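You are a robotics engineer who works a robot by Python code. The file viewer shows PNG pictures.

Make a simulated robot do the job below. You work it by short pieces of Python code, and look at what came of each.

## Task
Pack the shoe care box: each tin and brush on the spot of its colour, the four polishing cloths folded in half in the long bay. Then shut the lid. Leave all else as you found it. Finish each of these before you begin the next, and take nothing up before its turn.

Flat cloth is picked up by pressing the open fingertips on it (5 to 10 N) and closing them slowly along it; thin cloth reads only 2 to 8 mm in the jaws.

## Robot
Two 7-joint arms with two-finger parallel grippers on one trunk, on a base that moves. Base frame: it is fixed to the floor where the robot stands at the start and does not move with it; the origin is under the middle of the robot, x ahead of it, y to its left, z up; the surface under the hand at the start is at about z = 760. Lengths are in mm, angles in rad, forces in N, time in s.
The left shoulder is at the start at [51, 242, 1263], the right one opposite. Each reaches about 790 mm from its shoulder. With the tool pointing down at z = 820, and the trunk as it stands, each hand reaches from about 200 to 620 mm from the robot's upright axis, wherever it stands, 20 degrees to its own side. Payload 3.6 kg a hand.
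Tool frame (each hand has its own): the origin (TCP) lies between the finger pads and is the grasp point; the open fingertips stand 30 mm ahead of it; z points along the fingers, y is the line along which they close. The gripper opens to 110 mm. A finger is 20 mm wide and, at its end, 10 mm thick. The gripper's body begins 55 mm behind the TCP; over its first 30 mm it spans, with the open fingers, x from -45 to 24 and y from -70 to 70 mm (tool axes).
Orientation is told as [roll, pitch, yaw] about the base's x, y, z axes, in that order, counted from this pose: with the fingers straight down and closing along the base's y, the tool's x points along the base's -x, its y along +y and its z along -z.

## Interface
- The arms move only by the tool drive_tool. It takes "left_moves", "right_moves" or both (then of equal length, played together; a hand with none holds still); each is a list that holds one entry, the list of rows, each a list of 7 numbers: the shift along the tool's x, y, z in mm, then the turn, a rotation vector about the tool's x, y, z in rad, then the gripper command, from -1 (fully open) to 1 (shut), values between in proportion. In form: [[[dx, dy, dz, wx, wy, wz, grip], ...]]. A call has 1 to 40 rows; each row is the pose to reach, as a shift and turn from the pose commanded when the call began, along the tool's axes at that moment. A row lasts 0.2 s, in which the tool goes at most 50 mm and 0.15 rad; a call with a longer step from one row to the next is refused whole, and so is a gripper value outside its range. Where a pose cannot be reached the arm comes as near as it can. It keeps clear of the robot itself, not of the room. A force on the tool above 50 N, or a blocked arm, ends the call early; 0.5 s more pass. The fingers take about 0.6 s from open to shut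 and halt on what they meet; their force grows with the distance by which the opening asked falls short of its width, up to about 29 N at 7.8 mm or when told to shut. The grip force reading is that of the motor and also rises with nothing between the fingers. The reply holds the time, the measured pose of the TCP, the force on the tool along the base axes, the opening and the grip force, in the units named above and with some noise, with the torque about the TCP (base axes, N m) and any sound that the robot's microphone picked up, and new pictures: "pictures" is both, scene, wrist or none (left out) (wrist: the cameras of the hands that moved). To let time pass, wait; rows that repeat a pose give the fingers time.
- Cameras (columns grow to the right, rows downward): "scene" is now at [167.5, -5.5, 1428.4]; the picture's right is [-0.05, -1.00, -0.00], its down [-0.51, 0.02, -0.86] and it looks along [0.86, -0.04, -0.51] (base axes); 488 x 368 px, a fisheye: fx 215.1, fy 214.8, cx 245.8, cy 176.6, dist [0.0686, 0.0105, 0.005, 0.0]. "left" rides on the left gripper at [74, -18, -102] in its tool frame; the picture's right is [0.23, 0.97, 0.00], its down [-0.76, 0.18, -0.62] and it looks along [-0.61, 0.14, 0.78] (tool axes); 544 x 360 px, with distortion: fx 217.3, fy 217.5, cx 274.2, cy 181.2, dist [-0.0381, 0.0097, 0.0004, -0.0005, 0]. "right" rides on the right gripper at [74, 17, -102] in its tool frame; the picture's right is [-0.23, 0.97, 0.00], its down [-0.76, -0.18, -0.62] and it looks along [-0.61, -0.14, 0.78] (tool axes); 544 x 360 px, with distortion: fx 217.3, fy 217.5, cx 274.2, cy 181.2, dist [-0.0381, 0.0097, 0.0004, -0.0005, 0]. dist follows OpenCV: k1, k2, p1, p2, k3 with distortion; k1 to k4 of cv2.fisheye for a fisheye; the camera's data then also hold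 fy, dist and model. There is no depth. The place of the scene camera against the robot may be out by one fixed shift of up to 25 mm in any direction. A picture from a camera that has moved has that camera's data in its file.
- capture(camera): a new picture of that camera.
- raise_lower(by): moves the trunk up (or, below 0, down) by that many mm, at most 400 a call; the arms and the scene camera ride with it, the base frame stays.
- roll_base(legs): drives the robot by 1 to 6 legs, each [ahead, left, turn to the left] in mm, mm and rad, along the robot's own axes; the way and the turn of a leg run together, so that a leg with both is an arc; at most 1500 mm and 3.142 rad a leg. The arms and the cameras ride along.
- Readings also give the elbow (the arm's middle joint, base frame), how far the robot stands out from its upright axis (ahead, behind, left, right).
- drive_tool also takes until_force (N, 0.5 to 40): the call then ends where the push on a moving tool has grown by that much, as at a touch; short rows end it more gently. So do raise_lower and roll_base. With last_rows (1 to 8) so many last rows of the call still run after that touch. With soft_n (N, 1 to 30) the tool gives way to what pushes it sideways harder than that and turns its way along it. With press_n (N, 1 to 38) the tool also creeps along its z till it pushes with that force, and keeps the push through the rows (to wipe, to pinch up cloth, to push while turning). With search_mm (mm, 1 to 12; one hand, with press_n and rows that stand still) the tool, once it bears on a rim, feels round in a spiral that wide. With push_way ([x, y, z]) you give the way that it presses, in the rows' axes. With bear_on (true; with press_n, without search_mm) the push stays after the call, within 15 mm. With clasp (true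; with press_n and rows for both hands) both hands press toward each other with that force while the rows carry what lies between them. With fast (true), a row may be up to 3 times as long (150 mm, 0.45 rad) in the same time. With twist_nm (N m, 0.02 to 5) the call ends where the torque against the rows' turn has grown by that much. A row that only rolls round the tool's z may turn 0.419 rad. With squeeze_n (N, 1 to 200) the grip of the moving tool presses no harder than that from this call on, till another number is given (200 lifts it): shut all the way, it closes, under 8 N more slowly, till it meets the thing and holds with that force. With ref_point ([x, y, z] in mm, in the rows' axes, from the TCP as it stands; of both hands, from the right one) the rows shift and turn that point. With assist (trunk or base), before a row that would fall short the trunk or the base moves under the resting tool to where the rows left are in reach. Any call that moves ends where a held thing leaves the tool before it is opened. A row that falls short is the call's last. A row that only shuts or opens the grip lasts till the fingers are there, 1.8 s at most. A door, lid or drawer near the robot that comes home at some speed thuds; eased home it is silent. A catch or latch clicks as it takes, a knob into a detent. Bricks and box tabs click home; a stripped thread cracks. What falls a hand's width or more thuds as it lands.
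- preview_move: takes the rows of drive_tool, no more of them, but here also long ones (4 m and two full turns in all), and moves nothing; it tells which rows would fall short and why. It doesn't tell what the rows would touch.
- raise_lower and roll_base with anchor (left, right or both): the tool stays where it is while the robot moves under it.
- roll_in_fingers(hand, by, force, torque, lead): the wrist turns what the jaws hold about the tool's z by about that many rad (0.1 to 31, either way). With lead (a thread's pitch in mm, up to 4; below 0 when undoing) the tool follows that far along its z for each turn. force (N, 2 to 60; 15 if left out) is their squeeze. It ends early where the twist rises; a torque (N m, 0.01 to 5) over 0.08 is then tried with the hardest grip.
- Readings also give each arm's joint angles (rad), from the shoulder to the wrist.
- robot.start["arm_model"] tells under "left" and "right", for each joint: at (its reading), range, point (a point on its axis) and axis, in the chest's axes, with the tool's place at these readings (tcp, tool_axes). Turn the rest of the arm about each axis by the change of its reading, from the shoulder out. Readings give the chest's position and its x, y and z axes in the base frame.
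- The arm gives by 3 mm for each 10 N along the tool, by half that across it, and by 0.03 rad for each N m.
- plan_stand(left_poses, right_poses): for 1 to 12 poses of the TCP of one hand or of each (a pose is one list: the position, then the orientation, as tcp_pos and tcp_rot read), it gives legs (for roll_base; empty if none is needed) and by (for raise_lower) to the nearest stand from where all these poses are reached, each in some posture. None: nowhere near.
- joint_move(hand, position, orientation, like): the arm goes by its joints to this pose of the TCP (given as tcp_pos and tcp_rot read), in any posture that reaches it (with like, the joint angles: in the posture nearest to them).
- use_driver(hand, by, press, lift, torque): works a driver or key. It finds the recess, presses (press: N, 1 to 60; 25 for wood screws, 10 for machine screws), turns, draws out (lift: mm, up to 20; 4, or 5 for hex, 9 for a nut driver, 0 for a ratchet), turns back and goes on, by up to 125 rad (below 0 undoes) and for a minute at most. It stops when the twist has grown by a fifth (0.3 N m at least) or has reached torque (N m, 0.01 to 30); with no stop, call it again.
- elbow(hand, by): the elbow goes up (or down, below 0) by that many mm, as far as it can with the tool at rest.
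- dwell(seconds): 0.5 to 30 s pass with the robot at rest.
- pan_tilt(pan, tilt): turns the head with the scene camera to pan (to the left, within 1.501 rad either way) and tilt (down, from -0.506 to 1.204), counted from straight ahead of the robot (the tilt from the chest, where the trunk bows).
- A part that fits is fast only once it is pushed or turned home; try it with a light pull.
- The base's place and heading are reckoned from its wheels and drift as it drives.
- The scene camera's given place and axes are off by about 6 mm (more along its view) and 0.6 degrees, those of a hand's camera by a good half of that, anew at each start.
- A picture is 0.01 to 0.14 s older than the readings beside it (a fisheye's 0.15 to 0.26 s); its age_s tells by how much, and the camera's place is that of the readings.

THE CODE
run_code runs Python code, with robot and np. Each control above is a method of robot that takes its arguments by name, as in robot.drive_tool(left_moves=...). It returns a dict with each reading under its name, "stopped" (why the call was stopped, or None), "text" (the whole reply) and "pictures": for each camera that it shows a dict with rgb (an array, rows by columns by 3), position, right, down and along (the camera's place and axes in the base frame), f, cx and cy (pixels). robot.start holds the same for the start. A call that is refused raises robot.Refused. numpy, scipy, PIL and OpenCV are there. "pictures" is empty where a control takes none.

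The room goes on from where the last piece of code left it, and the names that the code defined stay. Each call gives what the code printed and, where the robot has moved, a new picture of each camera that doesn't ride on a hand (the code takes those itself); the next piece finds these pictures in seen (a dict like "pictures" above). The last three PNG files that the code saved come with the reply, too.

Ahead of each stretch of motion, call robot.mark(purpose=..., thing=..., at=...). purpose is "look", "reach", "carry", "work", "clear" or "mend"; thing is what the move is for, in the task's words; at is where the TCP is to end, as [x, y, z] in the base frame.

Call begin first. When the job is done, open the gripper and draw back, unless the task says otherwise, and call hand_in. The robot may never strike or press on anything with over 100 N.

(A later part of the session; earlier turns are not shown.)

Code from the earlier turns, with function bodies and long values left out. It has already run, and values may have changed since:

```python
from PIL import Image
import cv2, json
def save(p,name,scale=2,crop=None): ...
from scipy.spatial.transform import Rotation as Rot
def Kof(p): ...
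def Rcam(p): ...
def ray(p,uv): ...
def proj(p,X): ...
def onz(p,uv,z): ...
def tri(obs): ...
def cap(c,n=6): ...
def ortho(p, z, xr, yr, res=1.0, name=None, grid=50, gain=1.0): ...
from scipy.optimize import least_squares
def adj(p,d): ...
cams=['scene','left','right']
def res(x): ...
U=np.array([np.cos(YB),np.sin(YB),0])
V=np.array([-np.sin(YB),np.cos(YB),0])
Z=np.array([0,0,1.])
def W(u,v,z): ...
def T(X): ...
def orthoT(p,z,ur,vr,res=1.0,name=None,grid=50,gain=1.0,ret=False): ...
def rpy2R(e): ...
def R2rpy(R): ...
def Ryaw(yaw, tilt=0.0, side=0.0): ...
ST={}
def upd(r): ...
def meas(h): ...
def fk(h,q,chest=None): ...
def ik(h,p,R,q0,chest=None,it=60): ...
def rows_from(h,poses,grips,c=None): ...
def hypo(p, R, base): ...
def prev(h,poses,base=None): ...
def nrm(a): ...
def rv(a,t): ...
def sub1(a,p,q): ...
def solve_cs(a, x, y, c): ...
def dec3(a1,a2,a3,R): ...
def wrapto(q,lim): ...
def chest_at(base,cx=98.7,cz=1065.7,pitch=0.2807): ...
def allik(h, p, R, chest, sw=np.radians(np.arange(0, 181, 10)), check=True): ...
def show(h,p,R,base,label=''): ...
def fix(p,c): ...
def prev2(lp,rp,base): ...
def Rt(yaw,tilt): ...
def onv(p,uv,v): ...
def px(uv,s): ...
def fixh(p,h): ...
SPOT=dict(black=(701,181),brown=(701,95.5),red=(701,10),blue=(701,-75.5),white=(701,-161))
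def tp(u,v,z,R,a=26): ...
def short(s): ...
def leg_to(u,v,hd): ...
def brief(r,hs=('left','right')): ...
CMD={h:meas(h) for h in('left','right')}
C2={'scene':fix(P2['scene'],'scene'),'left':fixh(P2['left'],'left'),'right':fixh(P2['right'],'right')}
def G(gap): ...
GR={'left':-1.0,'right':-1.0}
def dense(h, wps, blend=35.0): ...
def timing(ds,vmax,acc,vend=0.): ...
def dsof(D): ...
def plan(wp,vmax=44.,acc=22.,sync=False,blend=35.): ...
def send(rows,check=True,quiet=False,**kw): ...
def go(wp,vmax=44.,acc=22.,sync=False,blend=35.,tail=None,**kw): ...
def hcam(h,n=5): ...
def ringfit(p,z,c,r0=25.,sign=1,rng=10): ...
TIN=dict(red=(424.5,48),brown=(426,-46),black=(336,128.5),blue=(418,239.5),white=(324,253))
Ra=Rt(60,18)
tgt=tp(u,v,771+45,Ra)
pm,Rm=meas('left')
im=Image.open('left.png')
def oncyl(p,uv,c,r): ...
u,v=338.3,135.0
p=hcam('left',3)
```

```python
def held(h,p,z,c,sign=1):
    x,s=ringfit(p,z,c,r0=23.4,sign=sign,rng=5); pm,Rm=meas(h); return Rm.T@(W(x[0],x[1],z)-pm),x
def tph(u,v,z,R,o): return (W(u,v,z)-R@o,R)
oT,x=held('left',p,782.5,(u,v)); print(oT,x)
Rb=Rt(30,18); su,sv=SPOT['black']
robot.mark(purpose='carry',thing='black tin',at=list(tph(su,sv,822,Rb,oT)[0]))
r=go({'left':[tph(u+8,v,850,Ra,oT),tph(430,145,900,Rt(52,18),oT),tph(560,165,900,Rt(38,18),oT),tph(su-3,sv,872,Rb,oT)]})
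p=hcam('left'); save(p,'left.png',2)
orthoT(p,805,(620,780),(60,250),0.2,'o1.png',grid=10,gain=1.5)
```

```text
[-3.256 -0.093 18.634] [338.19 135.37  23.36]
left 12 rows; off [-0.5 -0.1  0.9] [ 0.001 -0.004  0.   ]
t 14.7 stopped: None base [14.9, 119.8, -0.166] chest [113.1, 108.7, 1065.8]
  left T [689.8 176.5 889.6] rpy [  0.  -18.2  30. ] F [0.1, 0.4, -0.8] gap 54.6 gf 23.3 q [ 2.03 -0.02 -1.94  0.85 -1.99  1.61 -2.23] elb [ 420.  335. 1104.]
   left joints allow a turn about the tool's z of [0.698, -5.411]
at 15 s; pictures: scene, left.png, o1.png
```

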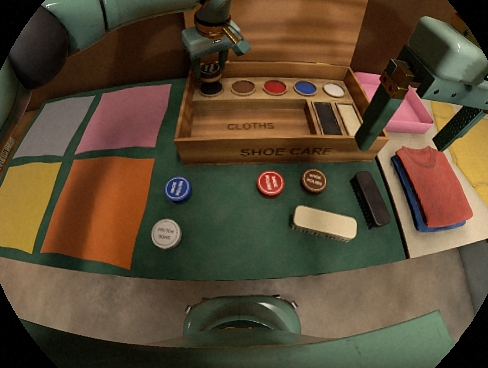

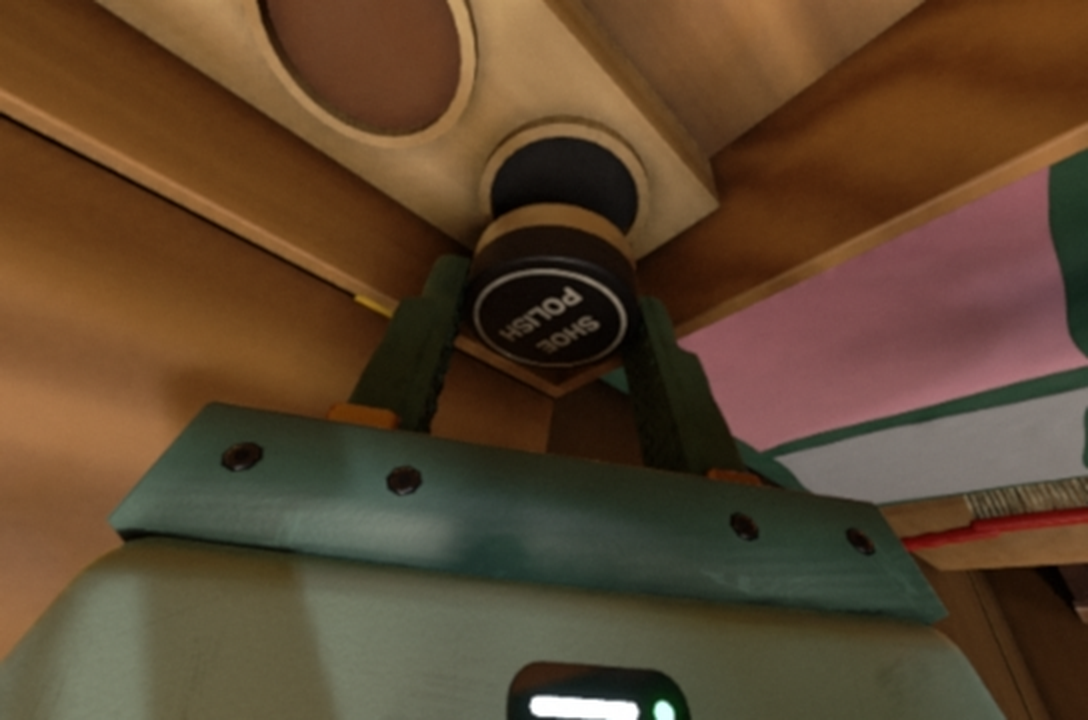

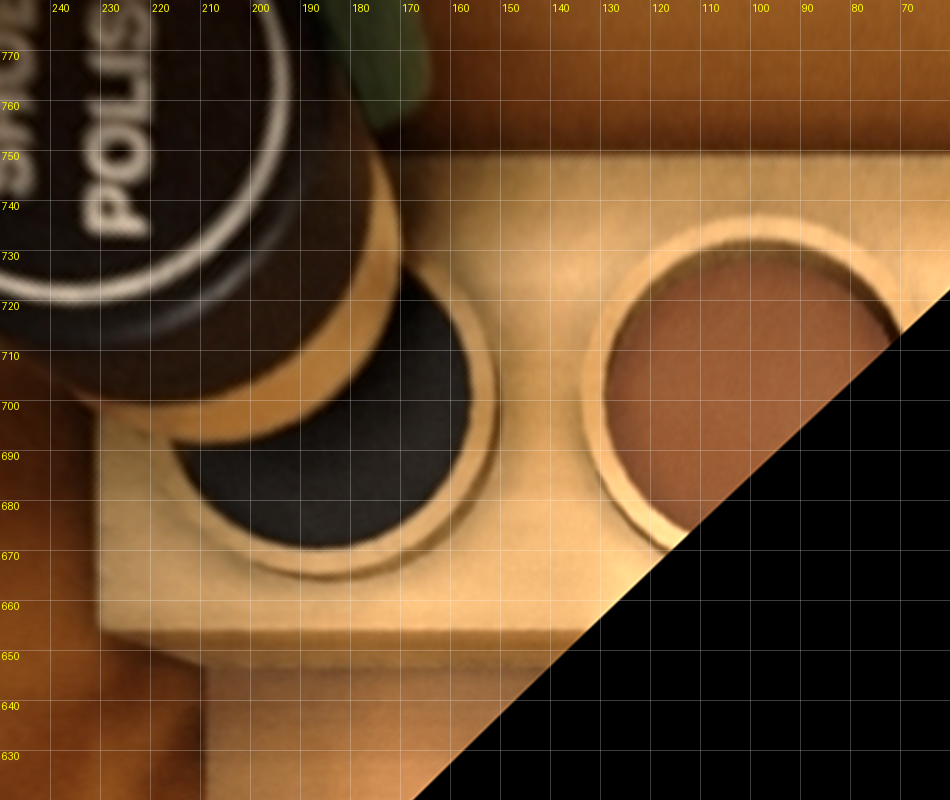

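```python
def edgefit(p,z,c,r0=30.,angs=(0,360),sign=1,w=5,ch=None,it=3,fixr=False):
    im=p['rgb'].astype(np.float32); g=im@np.array(ch if ch is not None else [.3,.59,.11],np.float32)
    a=np.radians(np.arange(angs[0],angs[1],4.)); x=np.array([c[0],c[1],r0],float)
    for k in range(it):
        rr=np.arange(-w,w+.01,.2)+x[2]
        uu=x[0]+np.outer(np.cos(a),rr); vv=x[1]+np.outer(np.sin(a),rr)
        uv=proj(p,uu.ravel()[:,None]*U+vv.ravel()[:,None]*V+z*Z).astype(np.float32)
        s=cv2.remap(g,uv[:,0].reshape(uu.shape),uv[:,1].reshape(uu.shape),cv2.INTER_CUBIC,borderValue=np.nan)
        d=sign*np.gradient(cv2.GaussianBlur(s,(9,1),2),axis=1); ok=np.isfinite(d).all(1); d=np.nan_to_num(d)
        j=d.argmax(1); i=np.arange(len(a)); ok&=(d[i,j]>.35*np.percentile(d[i,j],80))&(j>0)&(j<len(rr)-1)
        Q=np.c_[uu[i,j],vv[i,j]][ok]
        f=lambda y:np.r_[np.hypot(*(Q-y[:2]).T)-y[2],(y[2]-r0)*(30 if fixr else 0)]
        s_=least_squares(f,x,loss='cauchy',f_scale=.3); x=s_.x; w=max(2,w*.6)
    return x.round(2),int((abs(s_.fun)<.4).sum())
for z in (807,809,811):
    print(z,edgefit(p,z,(701,184),angs=(130,320)),edgefit(p,z,(701,97),angs=(-50,140),ch=[0,1,0]))
print(held('left',p,872,(su-3,sv)))
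print(oncyl(p,px((555,203),2),np.array([697.5,181.]),27))
```

```text
807 (array([699.89, 185.64,  30.52]), 49) (array([700.07,  98.45,  30.68]), 49)
809 (array([698.79, 184.7 ,  30.13]), 49) (array([698.94,  98.6 ,  30.29]), 49)
811 (array([697.65, 183.74,  29.73]), 49) (array([697.81,  98.82,  29.86]), 49)
(array([-3.877,  0.631, 19.805]), array([698.01, 182.03,  23.71]))
[677.288 163.098 847.663]
at 15 s; pictures: none, as the robot has not moved
```

```python
def lower(h,u,v,z_end,R,o,uf=4.):
    # one call: straight to the spot, then down until the touch
    p0=CMD[h][0]+CMD[h][1]@o
    return go({h:[tph(u,v,min(p0[2]-8,z_end+22),R,o),tph(u,v,z_end,R,o)]},vmax=8,acc=5,blend=8,until_force=uf)
r=lower('left',698.2,184.2,825,Rb,oT)
print('tin top',T(meas('left')[0]+meas('left')[1]@oT))
p=hcam('left',3); save(p,'left.png',2)
```

```text
left 8 rows; off [-0.9 -0.8  4.7] [ 0.001 -0.004  0.002]
t 17.4 stopped: stopped in row 8 (left hand): the force on the tool changed by as much as was asked; the commanded pose now lies on the row's line, as far along as the tool got base [14.9, 119.8, -0.166] chest [113.1, 108.7, 1065.7]
  left T [689.5 179.  846.4] rpy [  0.  -18.2  30.1] F [-0.1, 0.2, 0.2] gap 54.6 gf 22.8 q [ 1.95 -0.02 -1.95  0.85 -2.01  1.54 -2.18] elb [ 422.  336. 1080.]
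   left joints allow a turn about the tool's z of [0.873, -5.411]
   stopped in row 8 (left hand) the force on the tool changed by as much as was asked; the commanded pose now lies on the row's line, as far along as the tool got
tin top [697.31  183.438 829.718]
at 17 s; pictures: scene, left.png
```

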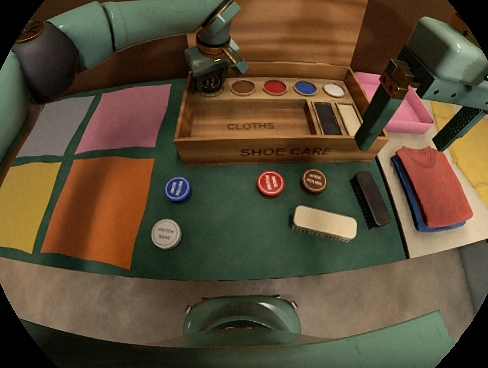

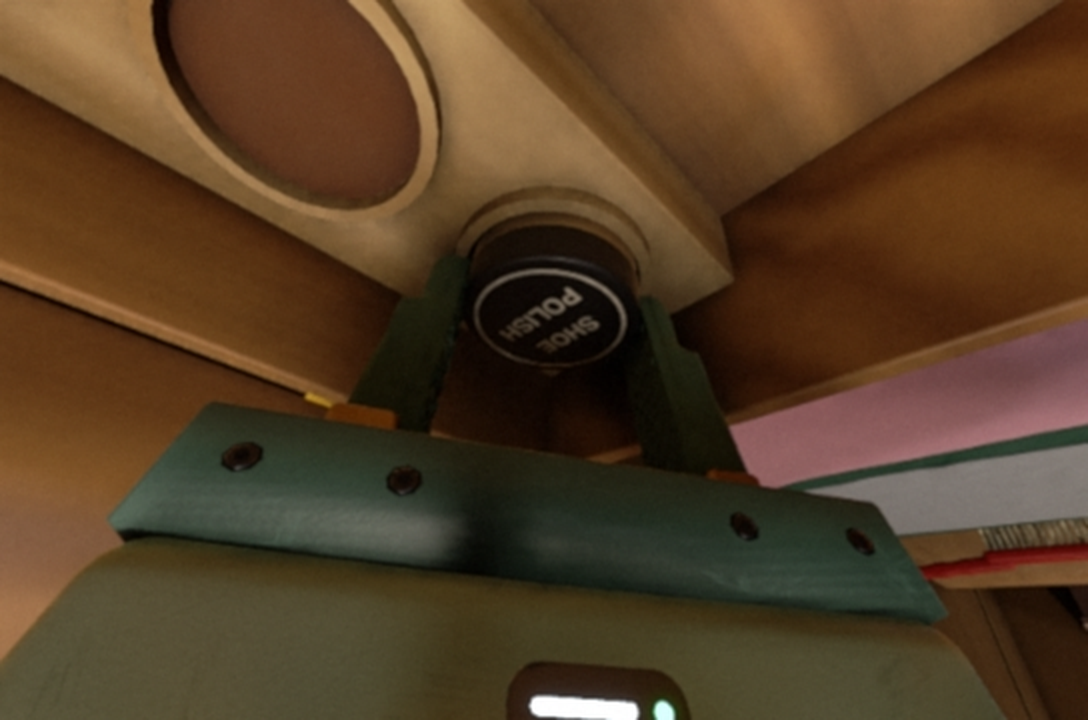

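```python
def release(h,gap,up=45,n=2):
    p0,Rc=CMD[h]; d=Rc.T@Z
    return [[0,0,0,0,0,0,G(gap)]]*n
def go_pre(wp,pre,**kw):
    # pre: {hand:[grips]} rows at rest before the path, in the same call
    old=dict(GR)
    for h in pre: GR[h]=pre[h][-1]
    pk={k:kw.pop(k) for k in ('vmax','acc','sync','blend') if k in kw}
    rows=plan(wp,**pk); n=max(len(x) for x in pre.values())
    for h in rows: rows[h]=[[0.,0,0,0,0,0,(pre[h][i] if h in pre else old[h])] for i in range(n)]+rows[h]
    return send(rows,**kw)
pl,Rl=CMD['left']
robot.mark(purpose='clear',thing='black tin',at=list(W(440,500,960)))
r=go_pre({'left':[(pl+W(-3,0,45),Rl,G(64),15),(W(640,200,945),Rt(35,15),G(60)),(W(450,500,960),Rt(70,12),G(50))]},{'left':[G(64),G(64)]})
Rr=Rt(-30,18); u,v=425,-45
robot.mark(purpose='reach',thing='brown tin',at=list(tp(u,v,772,Rr)[0]))
r=go({'right':[(W(400,-50,920),Rt(-22,12),G(78)),tp(u,v,818,Rr)+(G(78),)]})
p=hcam('right'); save(p,'right.png',2)
for z in (777,779,781,783): print(z,ringfit(p,z,(u,v),r0=23.4))
```

```text
left 15 rows; off [1.5 1.5 0.2] [-0.001 -0.001 -0.005]
t 21.3 stopped: None base [14.9, 119.8, -0.166] chest [113.3, 109.0, 1064.9]
  left T [451.5 501.5 960.2] rpy [ -0.1 -12.   69.7] F [-0.2, 0.0, 0.0] gap 49.8 gf 0.2 q [ 2.58  1.23 -2.12  2.1  -2.18  2.06 -1.82] elb [ 218.  653. 1135.]
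   left joints allow a turn about the tool's z of [1.222, -5.236]
right 7 rows; off [-0.3 -0.3  0.4] [-0.001 -0.001 -0.   ]
t 23.2 stopped: None base [14.9, 119.8, -0.166] chest [113.4, 109.0, 1064.9]
  right T [417.7 -41.3 843.1] rpy [  0.  -18.1 -30. ] F [-0.9, -0.1, 0.3] gap 77.8 gf 0.0 q [ 1.86  0.72 -1.73  2.38 -2.6   2.02 -1.62] elb [ 366. -300. 1058.]
   right joints allow a turn about the tool's z of [4.887, -1.92]
777 (array([428.51, -51.43,  24.36]), np.float64(51.2))
779 (array([427.25, -50.31,  24.  ]), np.float64(51.4))
781 (array([425.92, -49.2 ,  23.66]), np.float64(51.7))
783 (array([424.67, -48.08,  23.28]), np.float64(51.9))
at 23 s; pictures: scene, right.png
```

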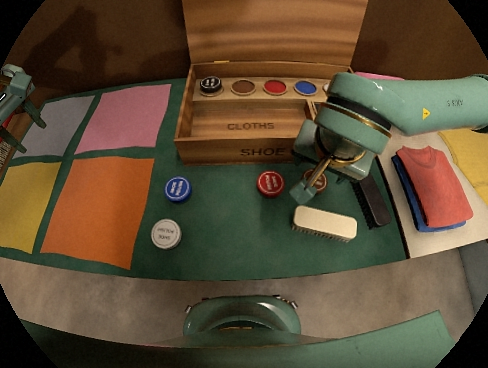

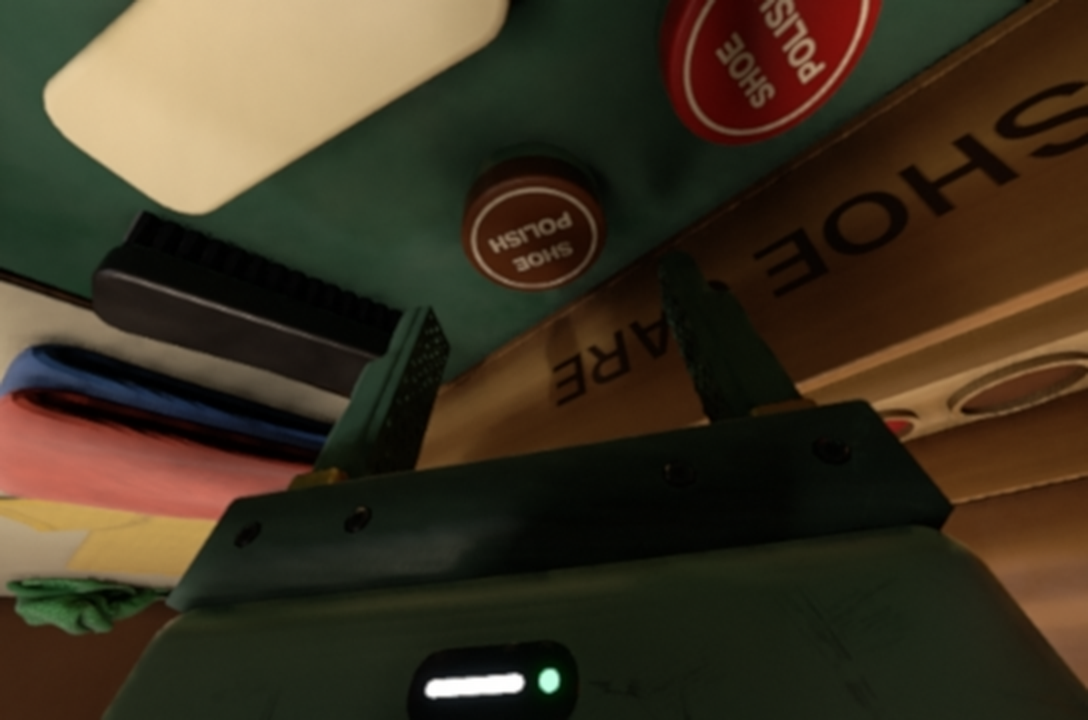

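```python
def loc_tin(p,c,sign=1,z0=782.,rng=10):
    a,s=ringfit(p,z0,c,r0=23.4,sign=sign,rng=rng); o=T(p['position']); k=23.35/a[2]
    return o+(np.array([a[0],a[1],z0])-o)*k,s
def pick_tin(h,nm,p,c,R,sign=1):
    x,s=loc_tin(p,c,sign); print('tin',x,s); assert abs(x[2]-782)<5
    go({h:[tp(x[0],x[1],x[2]+13,R)+(G(76),),tp(x[0],x[1],x[2]-9,R)+(G(72),)]},vmax=25,acc=14,tail=[G(60),G(48),G(48)])
    assert 52<ST[h+'_finger_gap']<58
    q=hcam(h,3); y,s=loc_tin(q,x[:2],sign,x[2],5); pm,Rm=meas(h); o=Rm.T@(y-pm) if False else Rm.T@(W(*y)-pm); print('held',y,s,o)
    return x,o
def spot_fit(p,c,angs,ch=None,sign=1):
    a,n=edgefit(p,809.5,c,angs=angs,ch=ch,sign=sign); o=T(p['position']); k=29.95/a[2]
    return o+(np.array([a[0],a[1],809.5])-o)*k,n,a
x,oT=pick_tin('right','brown',p,(u,v),Rr)
su,sv=SPOT['brown']
robot.mark(purpose='carry',thing='brown tin',at=list(tph(su,sv,829,Rr,oT)[0]))
r=go({'right':[tph(x[0]-2,x[1],900,Rr,oT),tph(560,20,905,Rr,oT),tph(su-3,sv,876,Rr,oT)]},blend=45)
p=hcam('right'); save(p,'right.png',2)
orthoT(p,809.5,(620,780),(10,240),0.2,'o1.png',grid=10,gain=1.5)
print(spot_fit(p,(su,sv),(40,230),ch=[0,1,0]), spot_fit(p,SPOT['red'],(90,260),ch=[0,1,0]))
```

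```text
tin [424.917 -48.261 782.623] 51.8
right 7 rows; off [ 0.1 -0.6  0.3] [-0.001  0.003 -0.002]
t 26.1 stopped: None base [14.9, 119.8, -0.166] chest [113.5, 109.0, 1064.9]
  right T [418.  -44.8 798.7] rpy [ -0.2 -17.9 -30.1] F [-0.4, -0.2, -0.2] gap 54.6 gf 22.5 q [ 1.77  0.72 -1.81  2.35 -2.71  1.95 -1.57] elb [ 364. -300. 1033.]
   left_mean force [-0.07, 0.01, 0.18]
   right_mean force [-0.35, -0.05, 0.06]
   right joints allow a turn about the tool's z of [4.712, -2.094]
held [424.118 -48.91  783.85 ] 33.9 [-2.42  -0.423 16.385]
right 12 rows; off [-0.9 -0.4  1.6] [ 0.     0.    -0.001]
t 28.9 stopped: None base [14.9, 119.8, -0.166] chest [113.2, 109.1, 1066.0]
  right T [690.9  99.1 892.4] rpy [  0.  -18.  -30.1] F [-0.6, -0.1, -0.7] gap 54.6 gf 23.0 q [ 1.92 -0.08 -1.68  0.73 -2.3   1.78 -2.34] elb [ 419.  -61. 1078.]
   right joints allow a turn about the tool's z of [5.411, -0.698]
(array([700.161,  86.812, 791.734]), 17, array([691.14,  94.96,  26.87])) (array([675.433,  59.999, 868.444]), 9, array([714.09,  -5.08,  48.33]))
at 29 s; pictures: scene, right.png, o1.png
```

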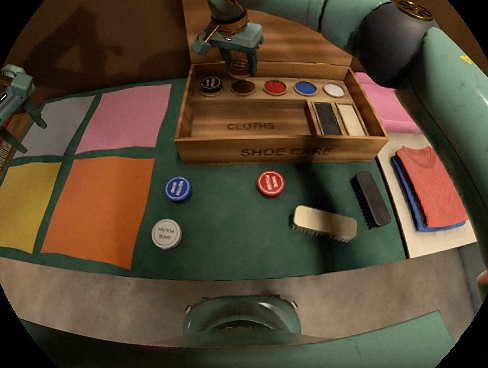

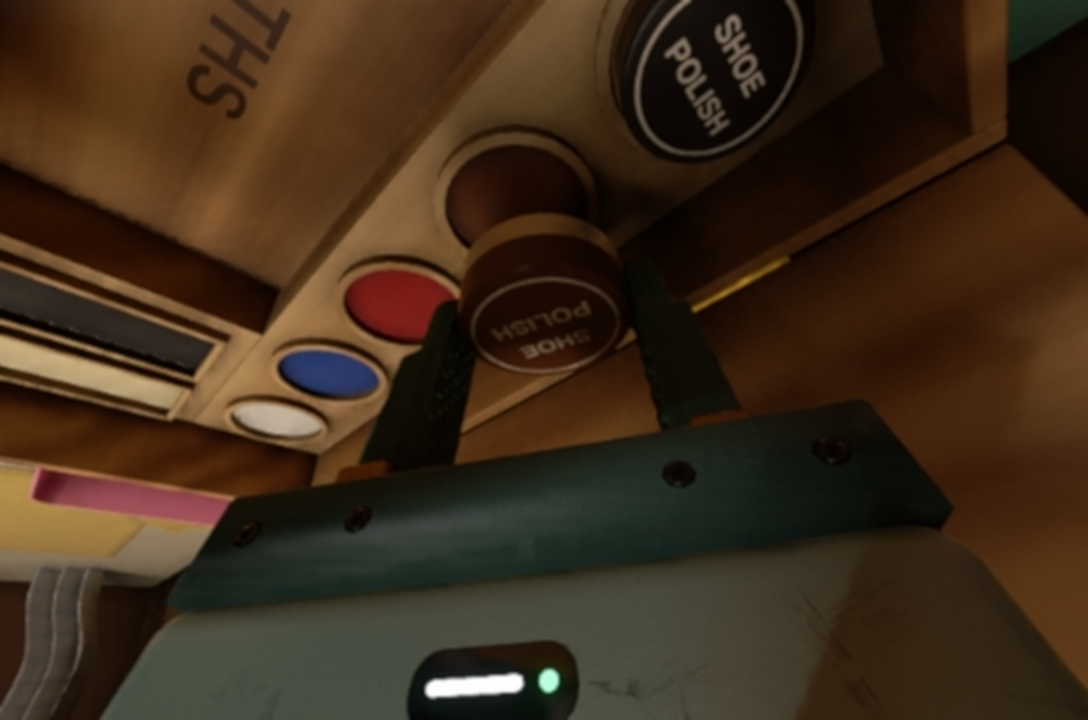

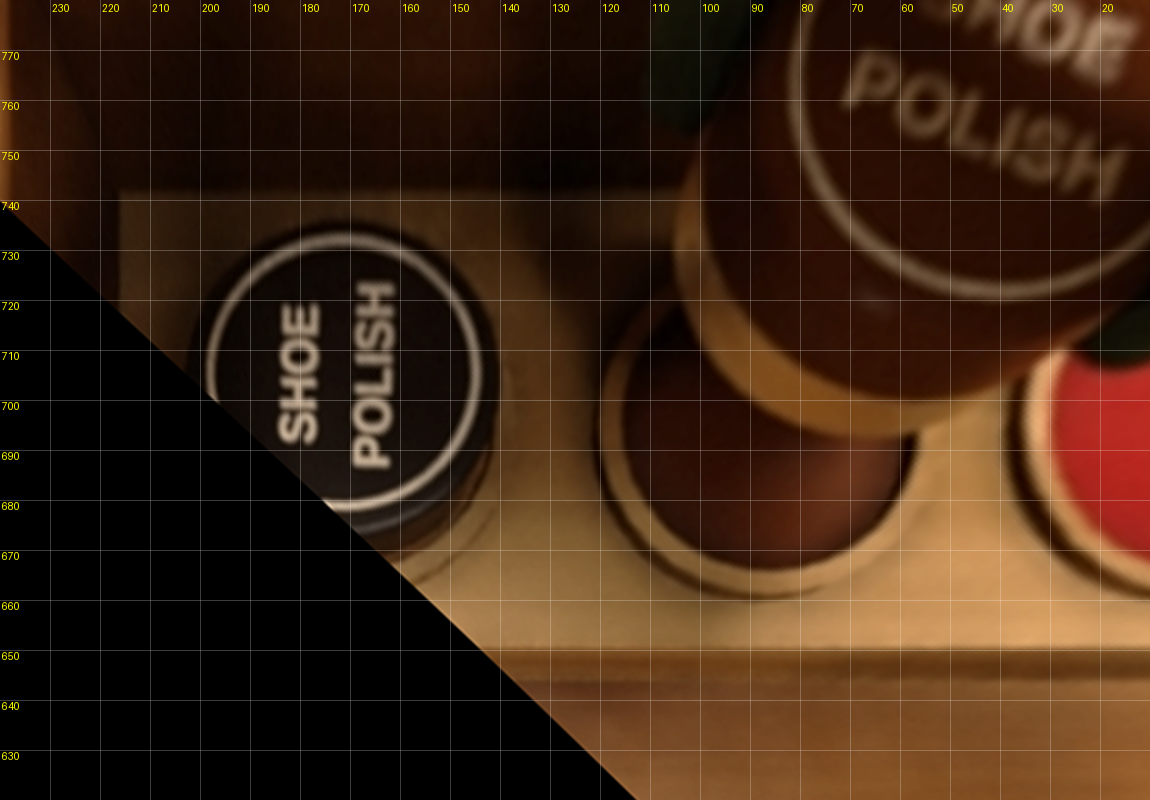

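```python
print(spot_fit(p,(695.5,86),(40,250),ch=[0,1,0]), spot_fit(p,(695.5,0.5),(70,280),ch=[0,1,0]),spot_fit(p,(695.5,-85),(0,360),ch=[1,0,0]))
print(loc_tin(p,(695,175),z0=829))
y,s=loc_tin(p,(su-3,sv),z0=877,rng=5); pm,Rm=meas('right'); print(y,Rm.T@(W(*y)-pm))
```

```text
(array([696.045,  85.648, 808.876]), 43, array([695.71,  85.97,  29.83])) (array([696.512,  -1.377, 807.667]), 47, array([695.53,   0.58,  29.6 ])) (array([696.665, -87.724, 808.248]), 53, array([695.99, -85.69,  29.71]))
(array([695.194, 170.846, 827.117]), np.float64(45.9))
[697.056  94.967 877.558] [-2.468 -0.5   16.406]
at 29 s; pictures: none, as the robot has not moved
```

```python
def lower(h,u,v,z_end,R,o,uf=4.):
    off=T(meas(h)[0]+meas(h)[1]@o-CMD[h][0]-CMD[h][1]@o); u-=off[0]; v-=off[1]
    p0=CMD[h][0]+CMD[h][1]@o
    r=go({h:[tph(u,v,min(p0[2]-8,z_end+24),R,o),tph(u,v,z_end,R,o)]},vmax=8,acc=5,blend=8,until_force=uf)
    print('thing at',T(meas(h)[0]+meas(h)[1]@o)); return r
r=lower('right',696.0,85.8,822,Rr,oT)
p=hcam('right',3); save(p,'right.png',2)
```

```text
right 9 rows; off [-0.9 -0.3  8.8] [-0.001 -0.001 -0.001]
t 31.8 stopped: stopped in row 9 (right hand): the force on the tool changed by as much as was asked; the commanded pose now lies on the row's line, as far along as the tool got base [14.9, 119.8, -0.166] chest [113.0, 109.0, 1065.9]
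  right T [689.9  90.  845.6] rpy [ -0.  -18.1 -30.1] F [-0.2, -0.4, -0.5] gap 54.6 gf 23.1 q [ 1.83 -0.05 -1.69  0.78 -2.32  1.69 -2.27] elb [ 422.  -72. 1052.]
   right joints allow a turn about the tool's z of [5.411, -0.698]
   stopped in row 9 (right hand) the force on the tool changed by as much as was asked; the commanded pose now lies on the row's line, as far along as the tool got
thing at [696.101  85.948 830.778]
at 32 s; pictures: scene, right.png
```

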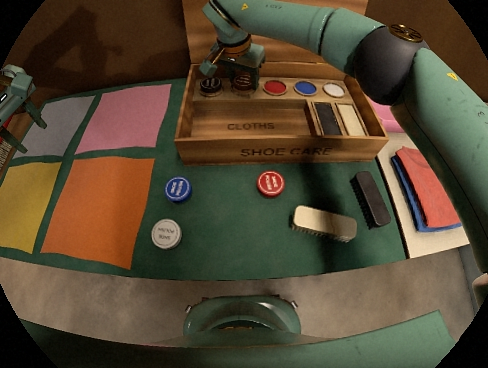

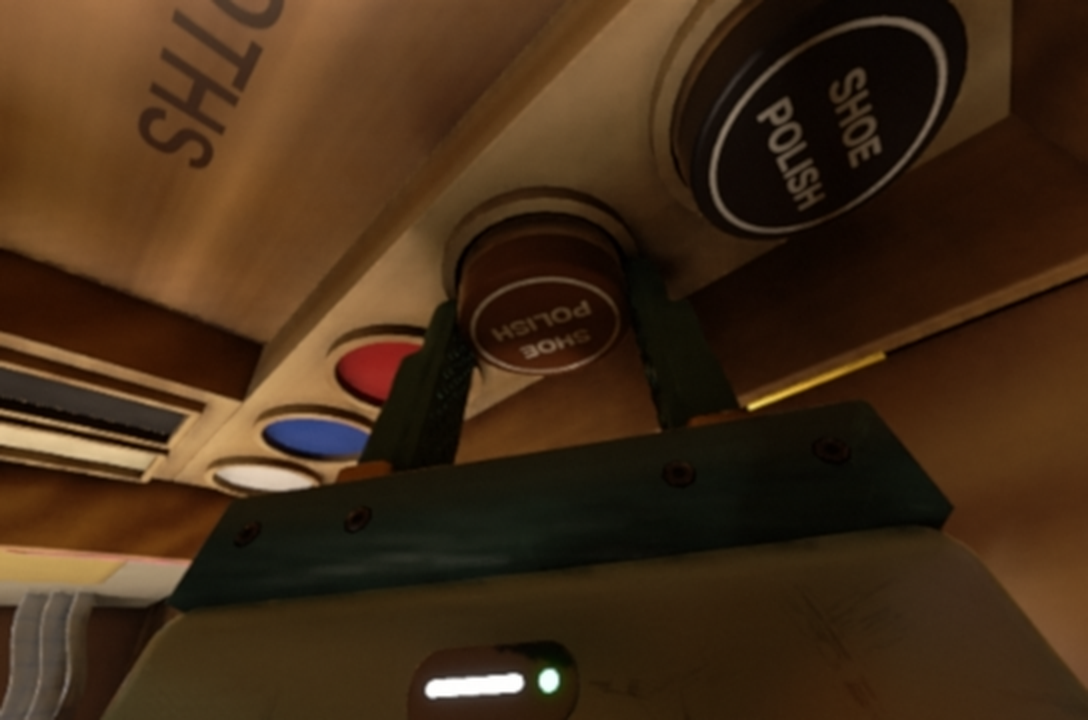

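```python
def next_tin(h,nm,c,R,prevnm):
    pl,Rl=CMD[h]
    robot.mark(purpose='clear',thing=prevnm+' tin',at=list(pl+W(-3,0,50)))
    send({h:[[0.,0,0,0,0,0,G(64)]]*2},quiet=True)
    robot.mark(purpose='reach',thing=nm+' tin',at=list(tp(c[0],c[1],773,R)[0]))
    go({h:[(pl+W(-6,0,72),Rl,G(64),35),tp(min(c[0],425)+0,c[1],895,R)+(G(78),40),tp(c[0],c[1],818,R)+(G(78),)]})
    return hcam(h)
p=next_tin('right','red',(424,46),Rr,'brown')
x,oT=pick_tin('right','red',p,(424,46),Rr)
su,sv=696,0
robot.mark(purpose='carry',thing='red tin',at=list(tph(su,sv,829,Rr,oT)[0]))
r=go({'right':[tph(x[0]-2,x[1],900,Rr,oT),tph(560,25,905,Rr,oT),tph(su,sv,876,Rr,oT)]},blend=45)
p=hcam('right'); save(p,'right.png',2)
orthoT(p,809.5,(620,780),(-130,140),0.25,'o1.png',grid=10,gain=1.5)
print(spot_fit(p,(su,sv),(40,250),ch=[0,1,0]), spot_fit(p,(su,sv-85.5),(70,280),ch=[1,0,0]),loc_tin(p,(696,86),z0=829))
y,s=loc_tin(p,(su,sv),z0=877,rng=5); pm,Rm=meas('right'); print(y,Rm.T@(W(*y)-pm))
```

```text
right 11 rows; off [ 0.2 -0.9 -0.3] [0.002 0.001 0.003]
t 35.3 stopped: None base [14.9, 119.8, -0.166] chest [112.8, 109.0, 1066.3]
  right T [417.2  49.1 842.4] rpy [  0.1 -17.9 -29.9] F [-0.1, -0.5, 0.7] gap 77.0 gf 0.1 q [ 1.89  0.38 -1.74  2.22 -2.53  2.01 -1.45] elb [ 411. -204. 1069.]
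   right joints allow a turn about the tool's z of [4.712, -1.92]
tin [424.067  44.296 782.622] 50.0
right 7 rows; off [ 0.2 -0.4 -0.1] [0.002 0.002 0.004]
t 37.5 stopped: None base [14.9, 119.8, -0.166] chest [113.0, 108.9, 1065.8]
  right T [417.3  47.9 798.2] rpy [ -0.  -17.8 -29.8] F [-0.2, -0.6, 0.2] gap 54.9 gf 25.9 q [ 1.84  0.37 -1.85  2.18 -2.58  1.91 -1.37] elb [ 413. -200. 1049.]
   left_mean force [0.1, 0.07, 0.12]
   right_mean force [-0.2, -0.19, 0.45]
   right joints allow a turn about the tool's z of [4.538, -2.269]
held [423.682  43.872 782.959] 28.8 [-2.5   -0.325 16.812]
right 11 rows; off [ 0.4 -0.5  0.3] [0.002 0.002 0.004]
t 40.3 stopped: None base [14.9, 119.8, -0.166] chest [112.8, 109.3, 1066.7]
  right T [690.    3.6 891.5] rpy [ -0.  -17.8 -29.8] F [-0.2, -0.2, -0.9] gap 54.9 gf 26.1 q [ 1.96  0.23 -1.76  1.06 -2.22  1.7  -2.29] elb [ 421. -157. 1092.]
   right joints allow a turn about the tool's z of [5.585, -0.698]
(array([695.02 ,   1.821, 807.993]), 50, array([694.21,   2.48,  29.66])) (array([695.27 , -84.656, 807.678]), 46, array([694.29, -82.85,  29.6 ])) (array([696.702,  86.461, 827.011]), np.float64(37.9))
[696.412  -0.594 876.29 ] [-2.592 -0.468 16.81 ]
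at 40 s; pictures: scene, right.png, o1.png
```

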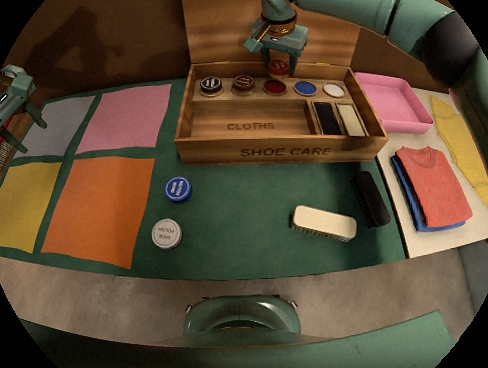

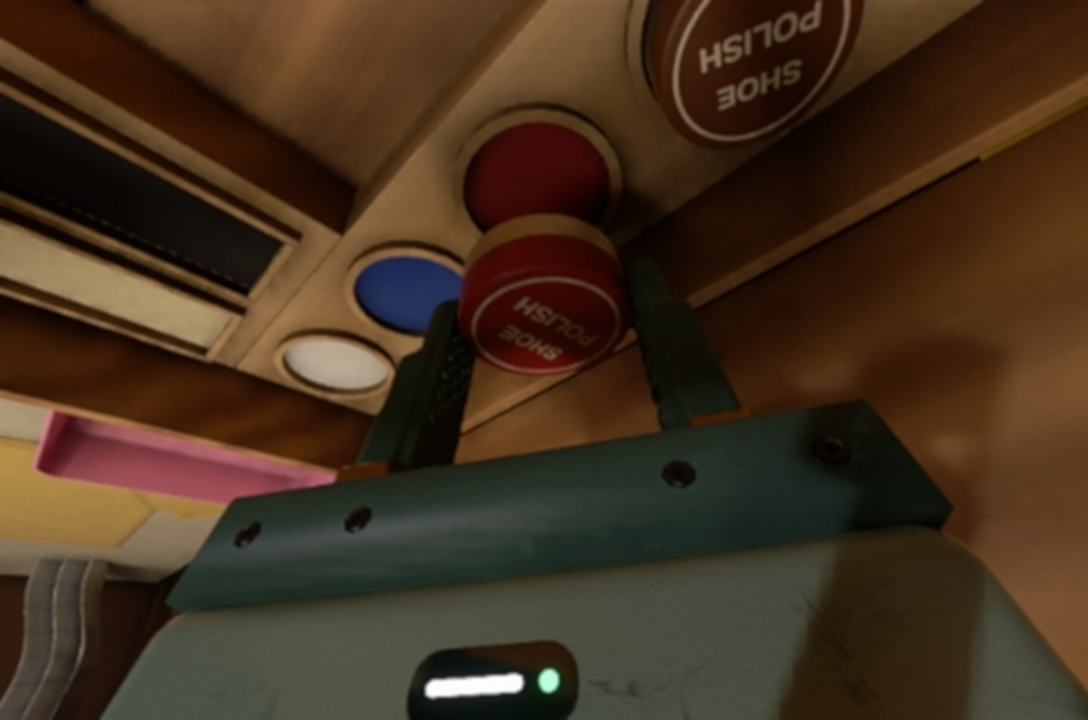

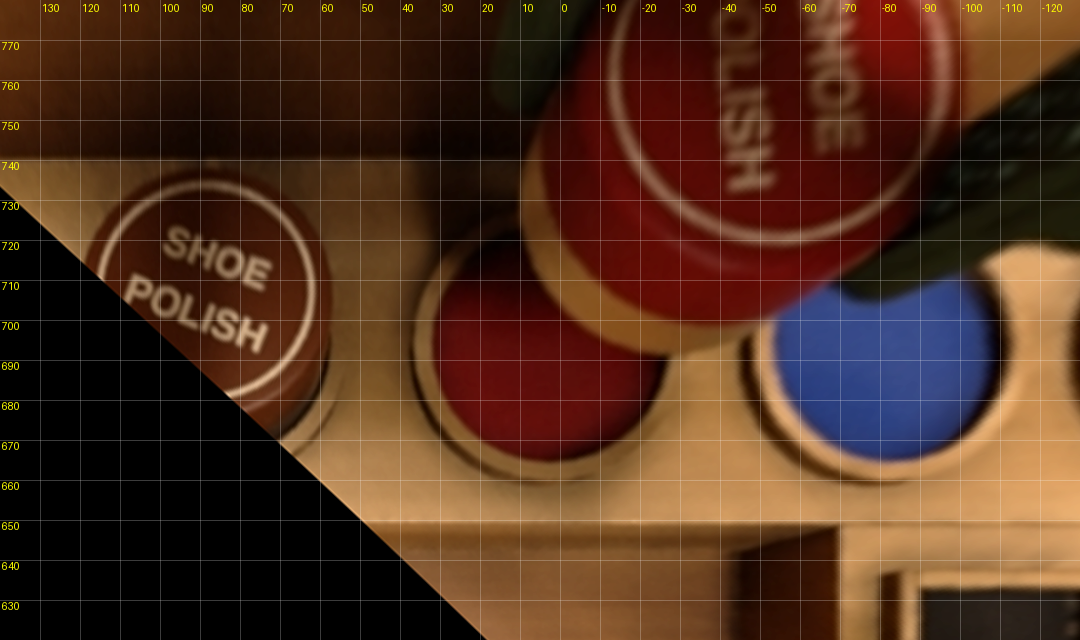

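```python
r=lower('right',695.0,1.9,822,Rr,oT)
zt=T(meas('right')[0]+meas('right')[1]@oT)[2]; assert zt<831.5
q=hcam('right',3); save(q,'seat.png',1.5)
Rc_=Rt(-15,18)
p=next_tin('right','blue',(417,235),Rc_,'red')
x,oT=pick_tin('right','blue',p,(417,235),Rc_)
su,sv=695,-83
robot.mark(purpose='carry',thing='blue tin',at=list(tph(su,sv,829,Rr,oT)[0]))
r=go({'right':[tph(x[0]-2,x[1]-10,900,Rc_,oT),tph(560,70,905,Rt(-24,18),oT),tph(su,sv,876,Rr,oT)]},blend=45)
p=hcam('right'); save(p,'right.png',2)
orthoT(p,809.5,(620,780),(-220,50),0.25,'o1.png',grid=10,gain=1.5)
print(spot_fit(p,(su,sv),(40,250),ch=[1,0,0]), spot_fit(p,(su,sv-85.5),(100,260),ch=[0,0,1],sign=-1),loc_tin(p,(696,2),z0=829))
y,s=loc_tin(p,(su,sv),z0=877,rng=5); pm,Rm=meas('right'); print(y,Rm.T@(W(*y)-pm))
```

```text
right 9 rows; off [0.4 0.6 8.3] [0.002 0.002 0.004]
t 43.2 stopped: stopped in row 9 (right hand): the force on the tool changed by as much as was asked; the commanded pose now lies on the row's line, as far along as the tool got base [14.9, 119.8, -0.166] chest [112.7, 109.4, 1066.7]
  right T [688.6   7.  845.5] rpy [ -0.  -17.8 -29.8] F [-0.1, -0.2, -0.5] gap 54.9 gf 25.8 q [ 1.88  0.22 -1.77  1.05 -2.24  1.62 -2.23] elb [ 422. -154. 1066.]
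   right joints allow a turn about the tool's z of [5.411, -0.873]
   stopped in row 9 (right hand) the force on the tool changed by as much as was asked; the commanded pose now lies on the row's line, as far along as the tool got
thing at [695.01    2.986 830.259]
right 13 rows; off [-0.1  0.5 -1.2] [-0.005 -0.005 -0.002]
t 47.0 stopped: None base [14.9, 119.8, -0.166] chest [112.8, 109.4, 1066.2]
  right T [409.1 237.5 841.5] rpy [ -0.1 -18.4 -15.1] F [-0.6, -0.4, -0.2] gap 76.7 gf 0.1 q [ 1.95 -0.21 -1.76  1.7  -2.36  1.85 -1.54] elb [ 410.  -23. 1084.]
   right joints allow a turn about the tool's z of [4.887, -1.571]
tin [420.305 233.38  782.614] 32.8
right 7 rows; off [ 0.1 -0.7 -0.6] [-0.001 -0.002 -0.001]
t 49.2 stopped: None base [14.9, 119.8, -0.166] chest [112.6, 109.3, 1066.7]
  right T [412.6 234.8 797.7] rpy [ -0.  -18.1 -15.1] F [-1.1, -0.4, 2.0] gap 54.6 gf 23.0 q [ 1.84 -0.2  -1.83  1.67 -2.43  1.8  -1.52] elb [ 411.  -24. 1052.]
   left_mean force [0.08, -0.11, 0.17]
   right_mean force [-0.59, -0.54, 1.42]
   right joints allow a turn about the tool's z of [4.712, -1.745]
held [420.639 232.181 782.837] 16.3 [-3.382 -0.439 16.743]
right 14 rows; off [-0.9 -1.2 -0.5] [ 0.001 -0.006  0.002]
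t 52.6 stopped: None base [14.9, 119.8, -0.166] chest [113.0, 109.2, 1066.4]
  right T [687.1 -79.6 890.4] rpy [  0.3 -18.2 -30. ] F [-0.5, -0.1, -0.6] gap 54.6 gf 23.5 q [ 2.    0.44 -1.8   1.21 -2.18  1.64 -2.32] elb [ 404. -223. 1097.]
   right joints allow a turn about the tool's z of [5.585, -0.698]
(array([694.171, -82.204, 807.956]), 51, array([693.31, -81.51,  29.65])) (array([ 700.314, -182.745,  791.308]), 32, array([ 690.5 , -164.66,   26.76])) (array([693.954,   3.545, 828.714]), np.float64(39.0))
[694.418 -84.11  875.403] [-3.492 -0.317 16.936]
at 53 s; pictures: scene, seat.png, right.png, o1.png
```

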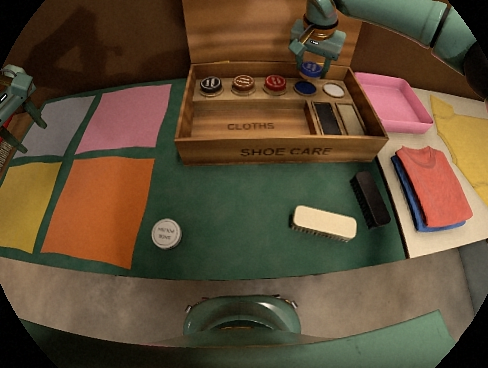

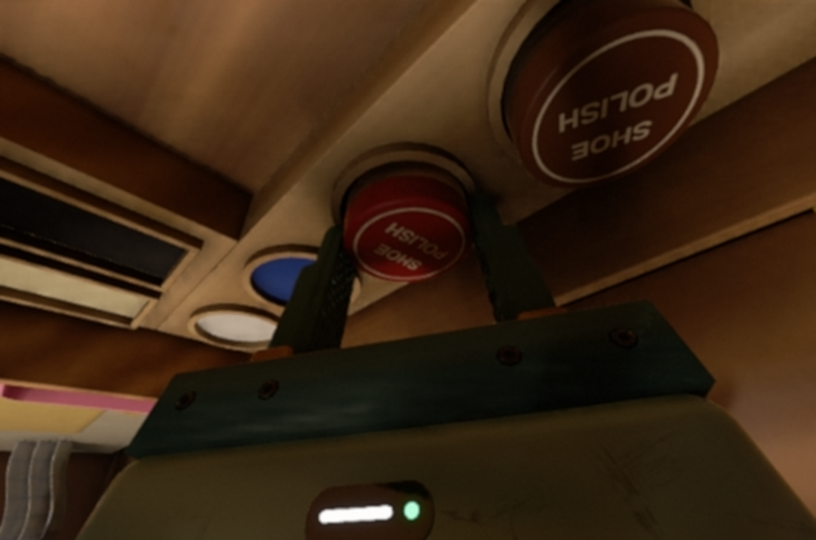

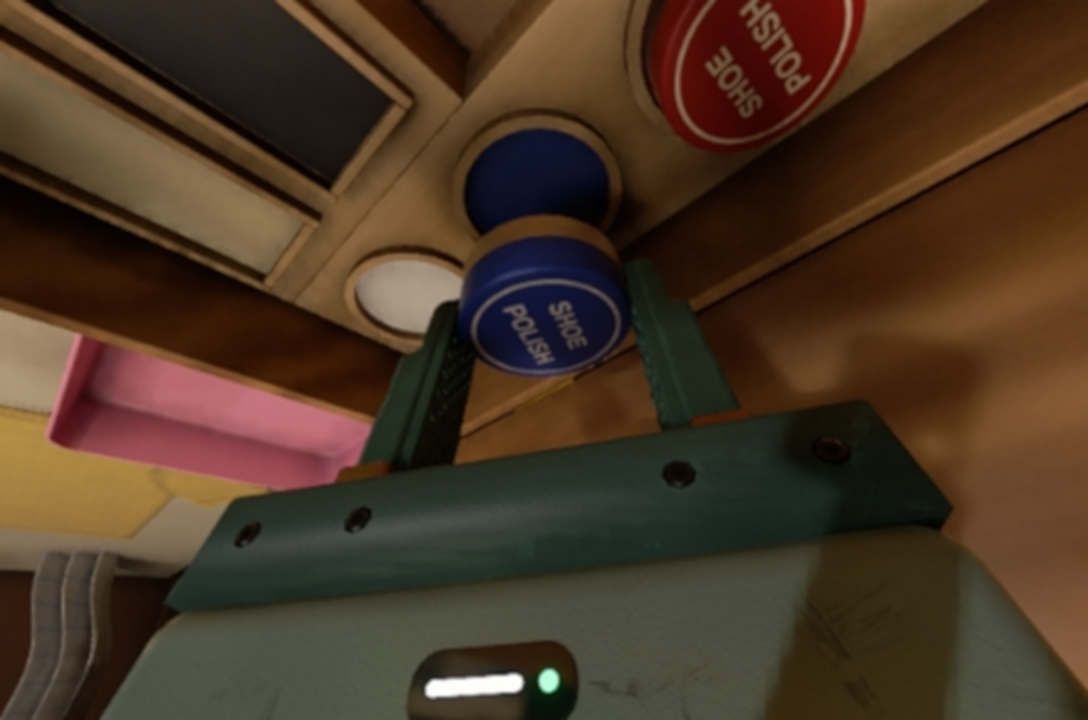

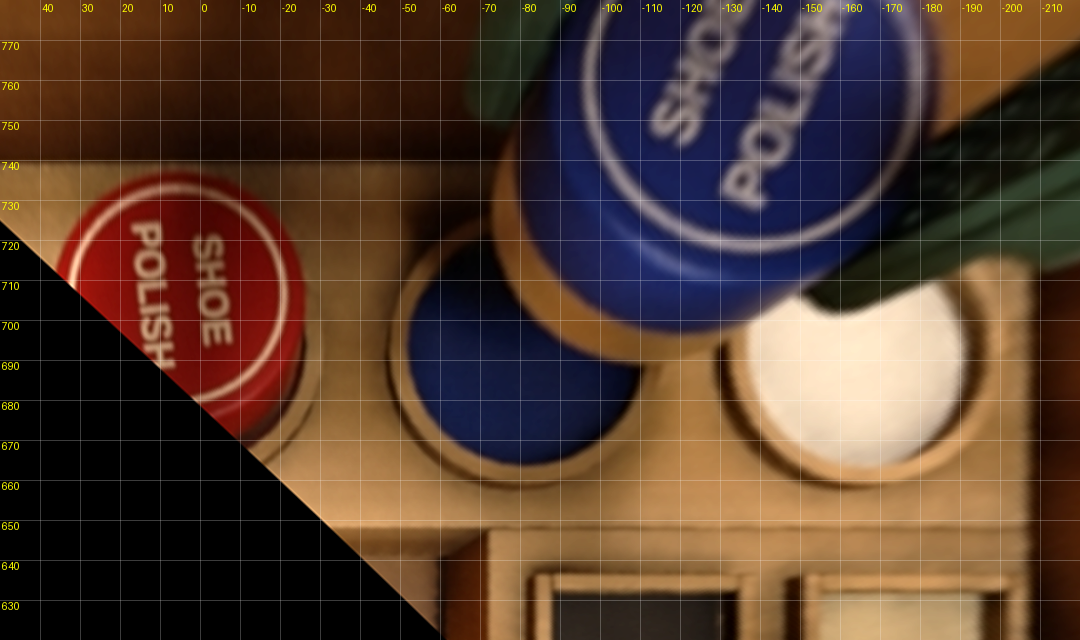

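```python
r=lower('right',694.1,-82.4,822,Rr,oT)
zt=T(meas('right')[0]+meas('right')[1]@oT)[2]; assert zt<831.5
q=hcam('right',3); save(q,'seat.png',1.5)
Rc_=Rt(-15,18)
p=next_tin('right','white',(326,248),Rc_,'blue')
save(p,'right.png',2); print(loc_tin(p,(326,248),sign=-1))
```

```text
right 9 rows; off [ 0.4 -0.8  8.6] [ 0.001 -0.006  0.002]
t 55.4 stopped: stopped in row 9 (right hand): the force on the tool changed by as much as was asked; the commanded pose now lies on the row's line, as far along as the tool got base [14.9, 119.8, -0.166] chest [112.9, 109.3, 1066.3]
  right T [688.2 -77.5 845.5] rpy [  0.3 -18.2 -30. ] F [0.0, -0.3, 0.4] gap 54.6 gf 22.7 q [ 1.91  0.43 -1.81  1.19 -2.21  1.56 -2.26] elb [ 407. -219. 1073.]
   right joints allow a turn about the tool's z of [5.585, -0.698]
   stopped in row 9 (right hand) the force on the tool changed by as much as was asked; the commanded pose now lies on the row's line, as far along as the tool got
thing at [695.37  -82.008 830.652]
right 16 rows; off [ 0.   1.9 -0.1] [-0.007  0.001 -0.004]
t 59.8 stopped: None base [14.9, 119.8, -0.166] chest [112.7, 109.5, 1066.7]
  right T [318.3 252.  842.6] rpy [ -0.4 -18.1 -15.1] F [-0.2, -0.5, 0.3] gap 77.8 gf 0.0 q [ 1.96 -0.35 -1.74  1.83 -2.35  1.93 -1.32] elb [ 394.   19. 1088.]
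   right joints allow a turn about the tool's z of [4.538, -0.524]
(array([327.592, 248.433, 781.545]), np.float64(11.6))
at 60 s; pictures: scene, seat.png, right.png
```

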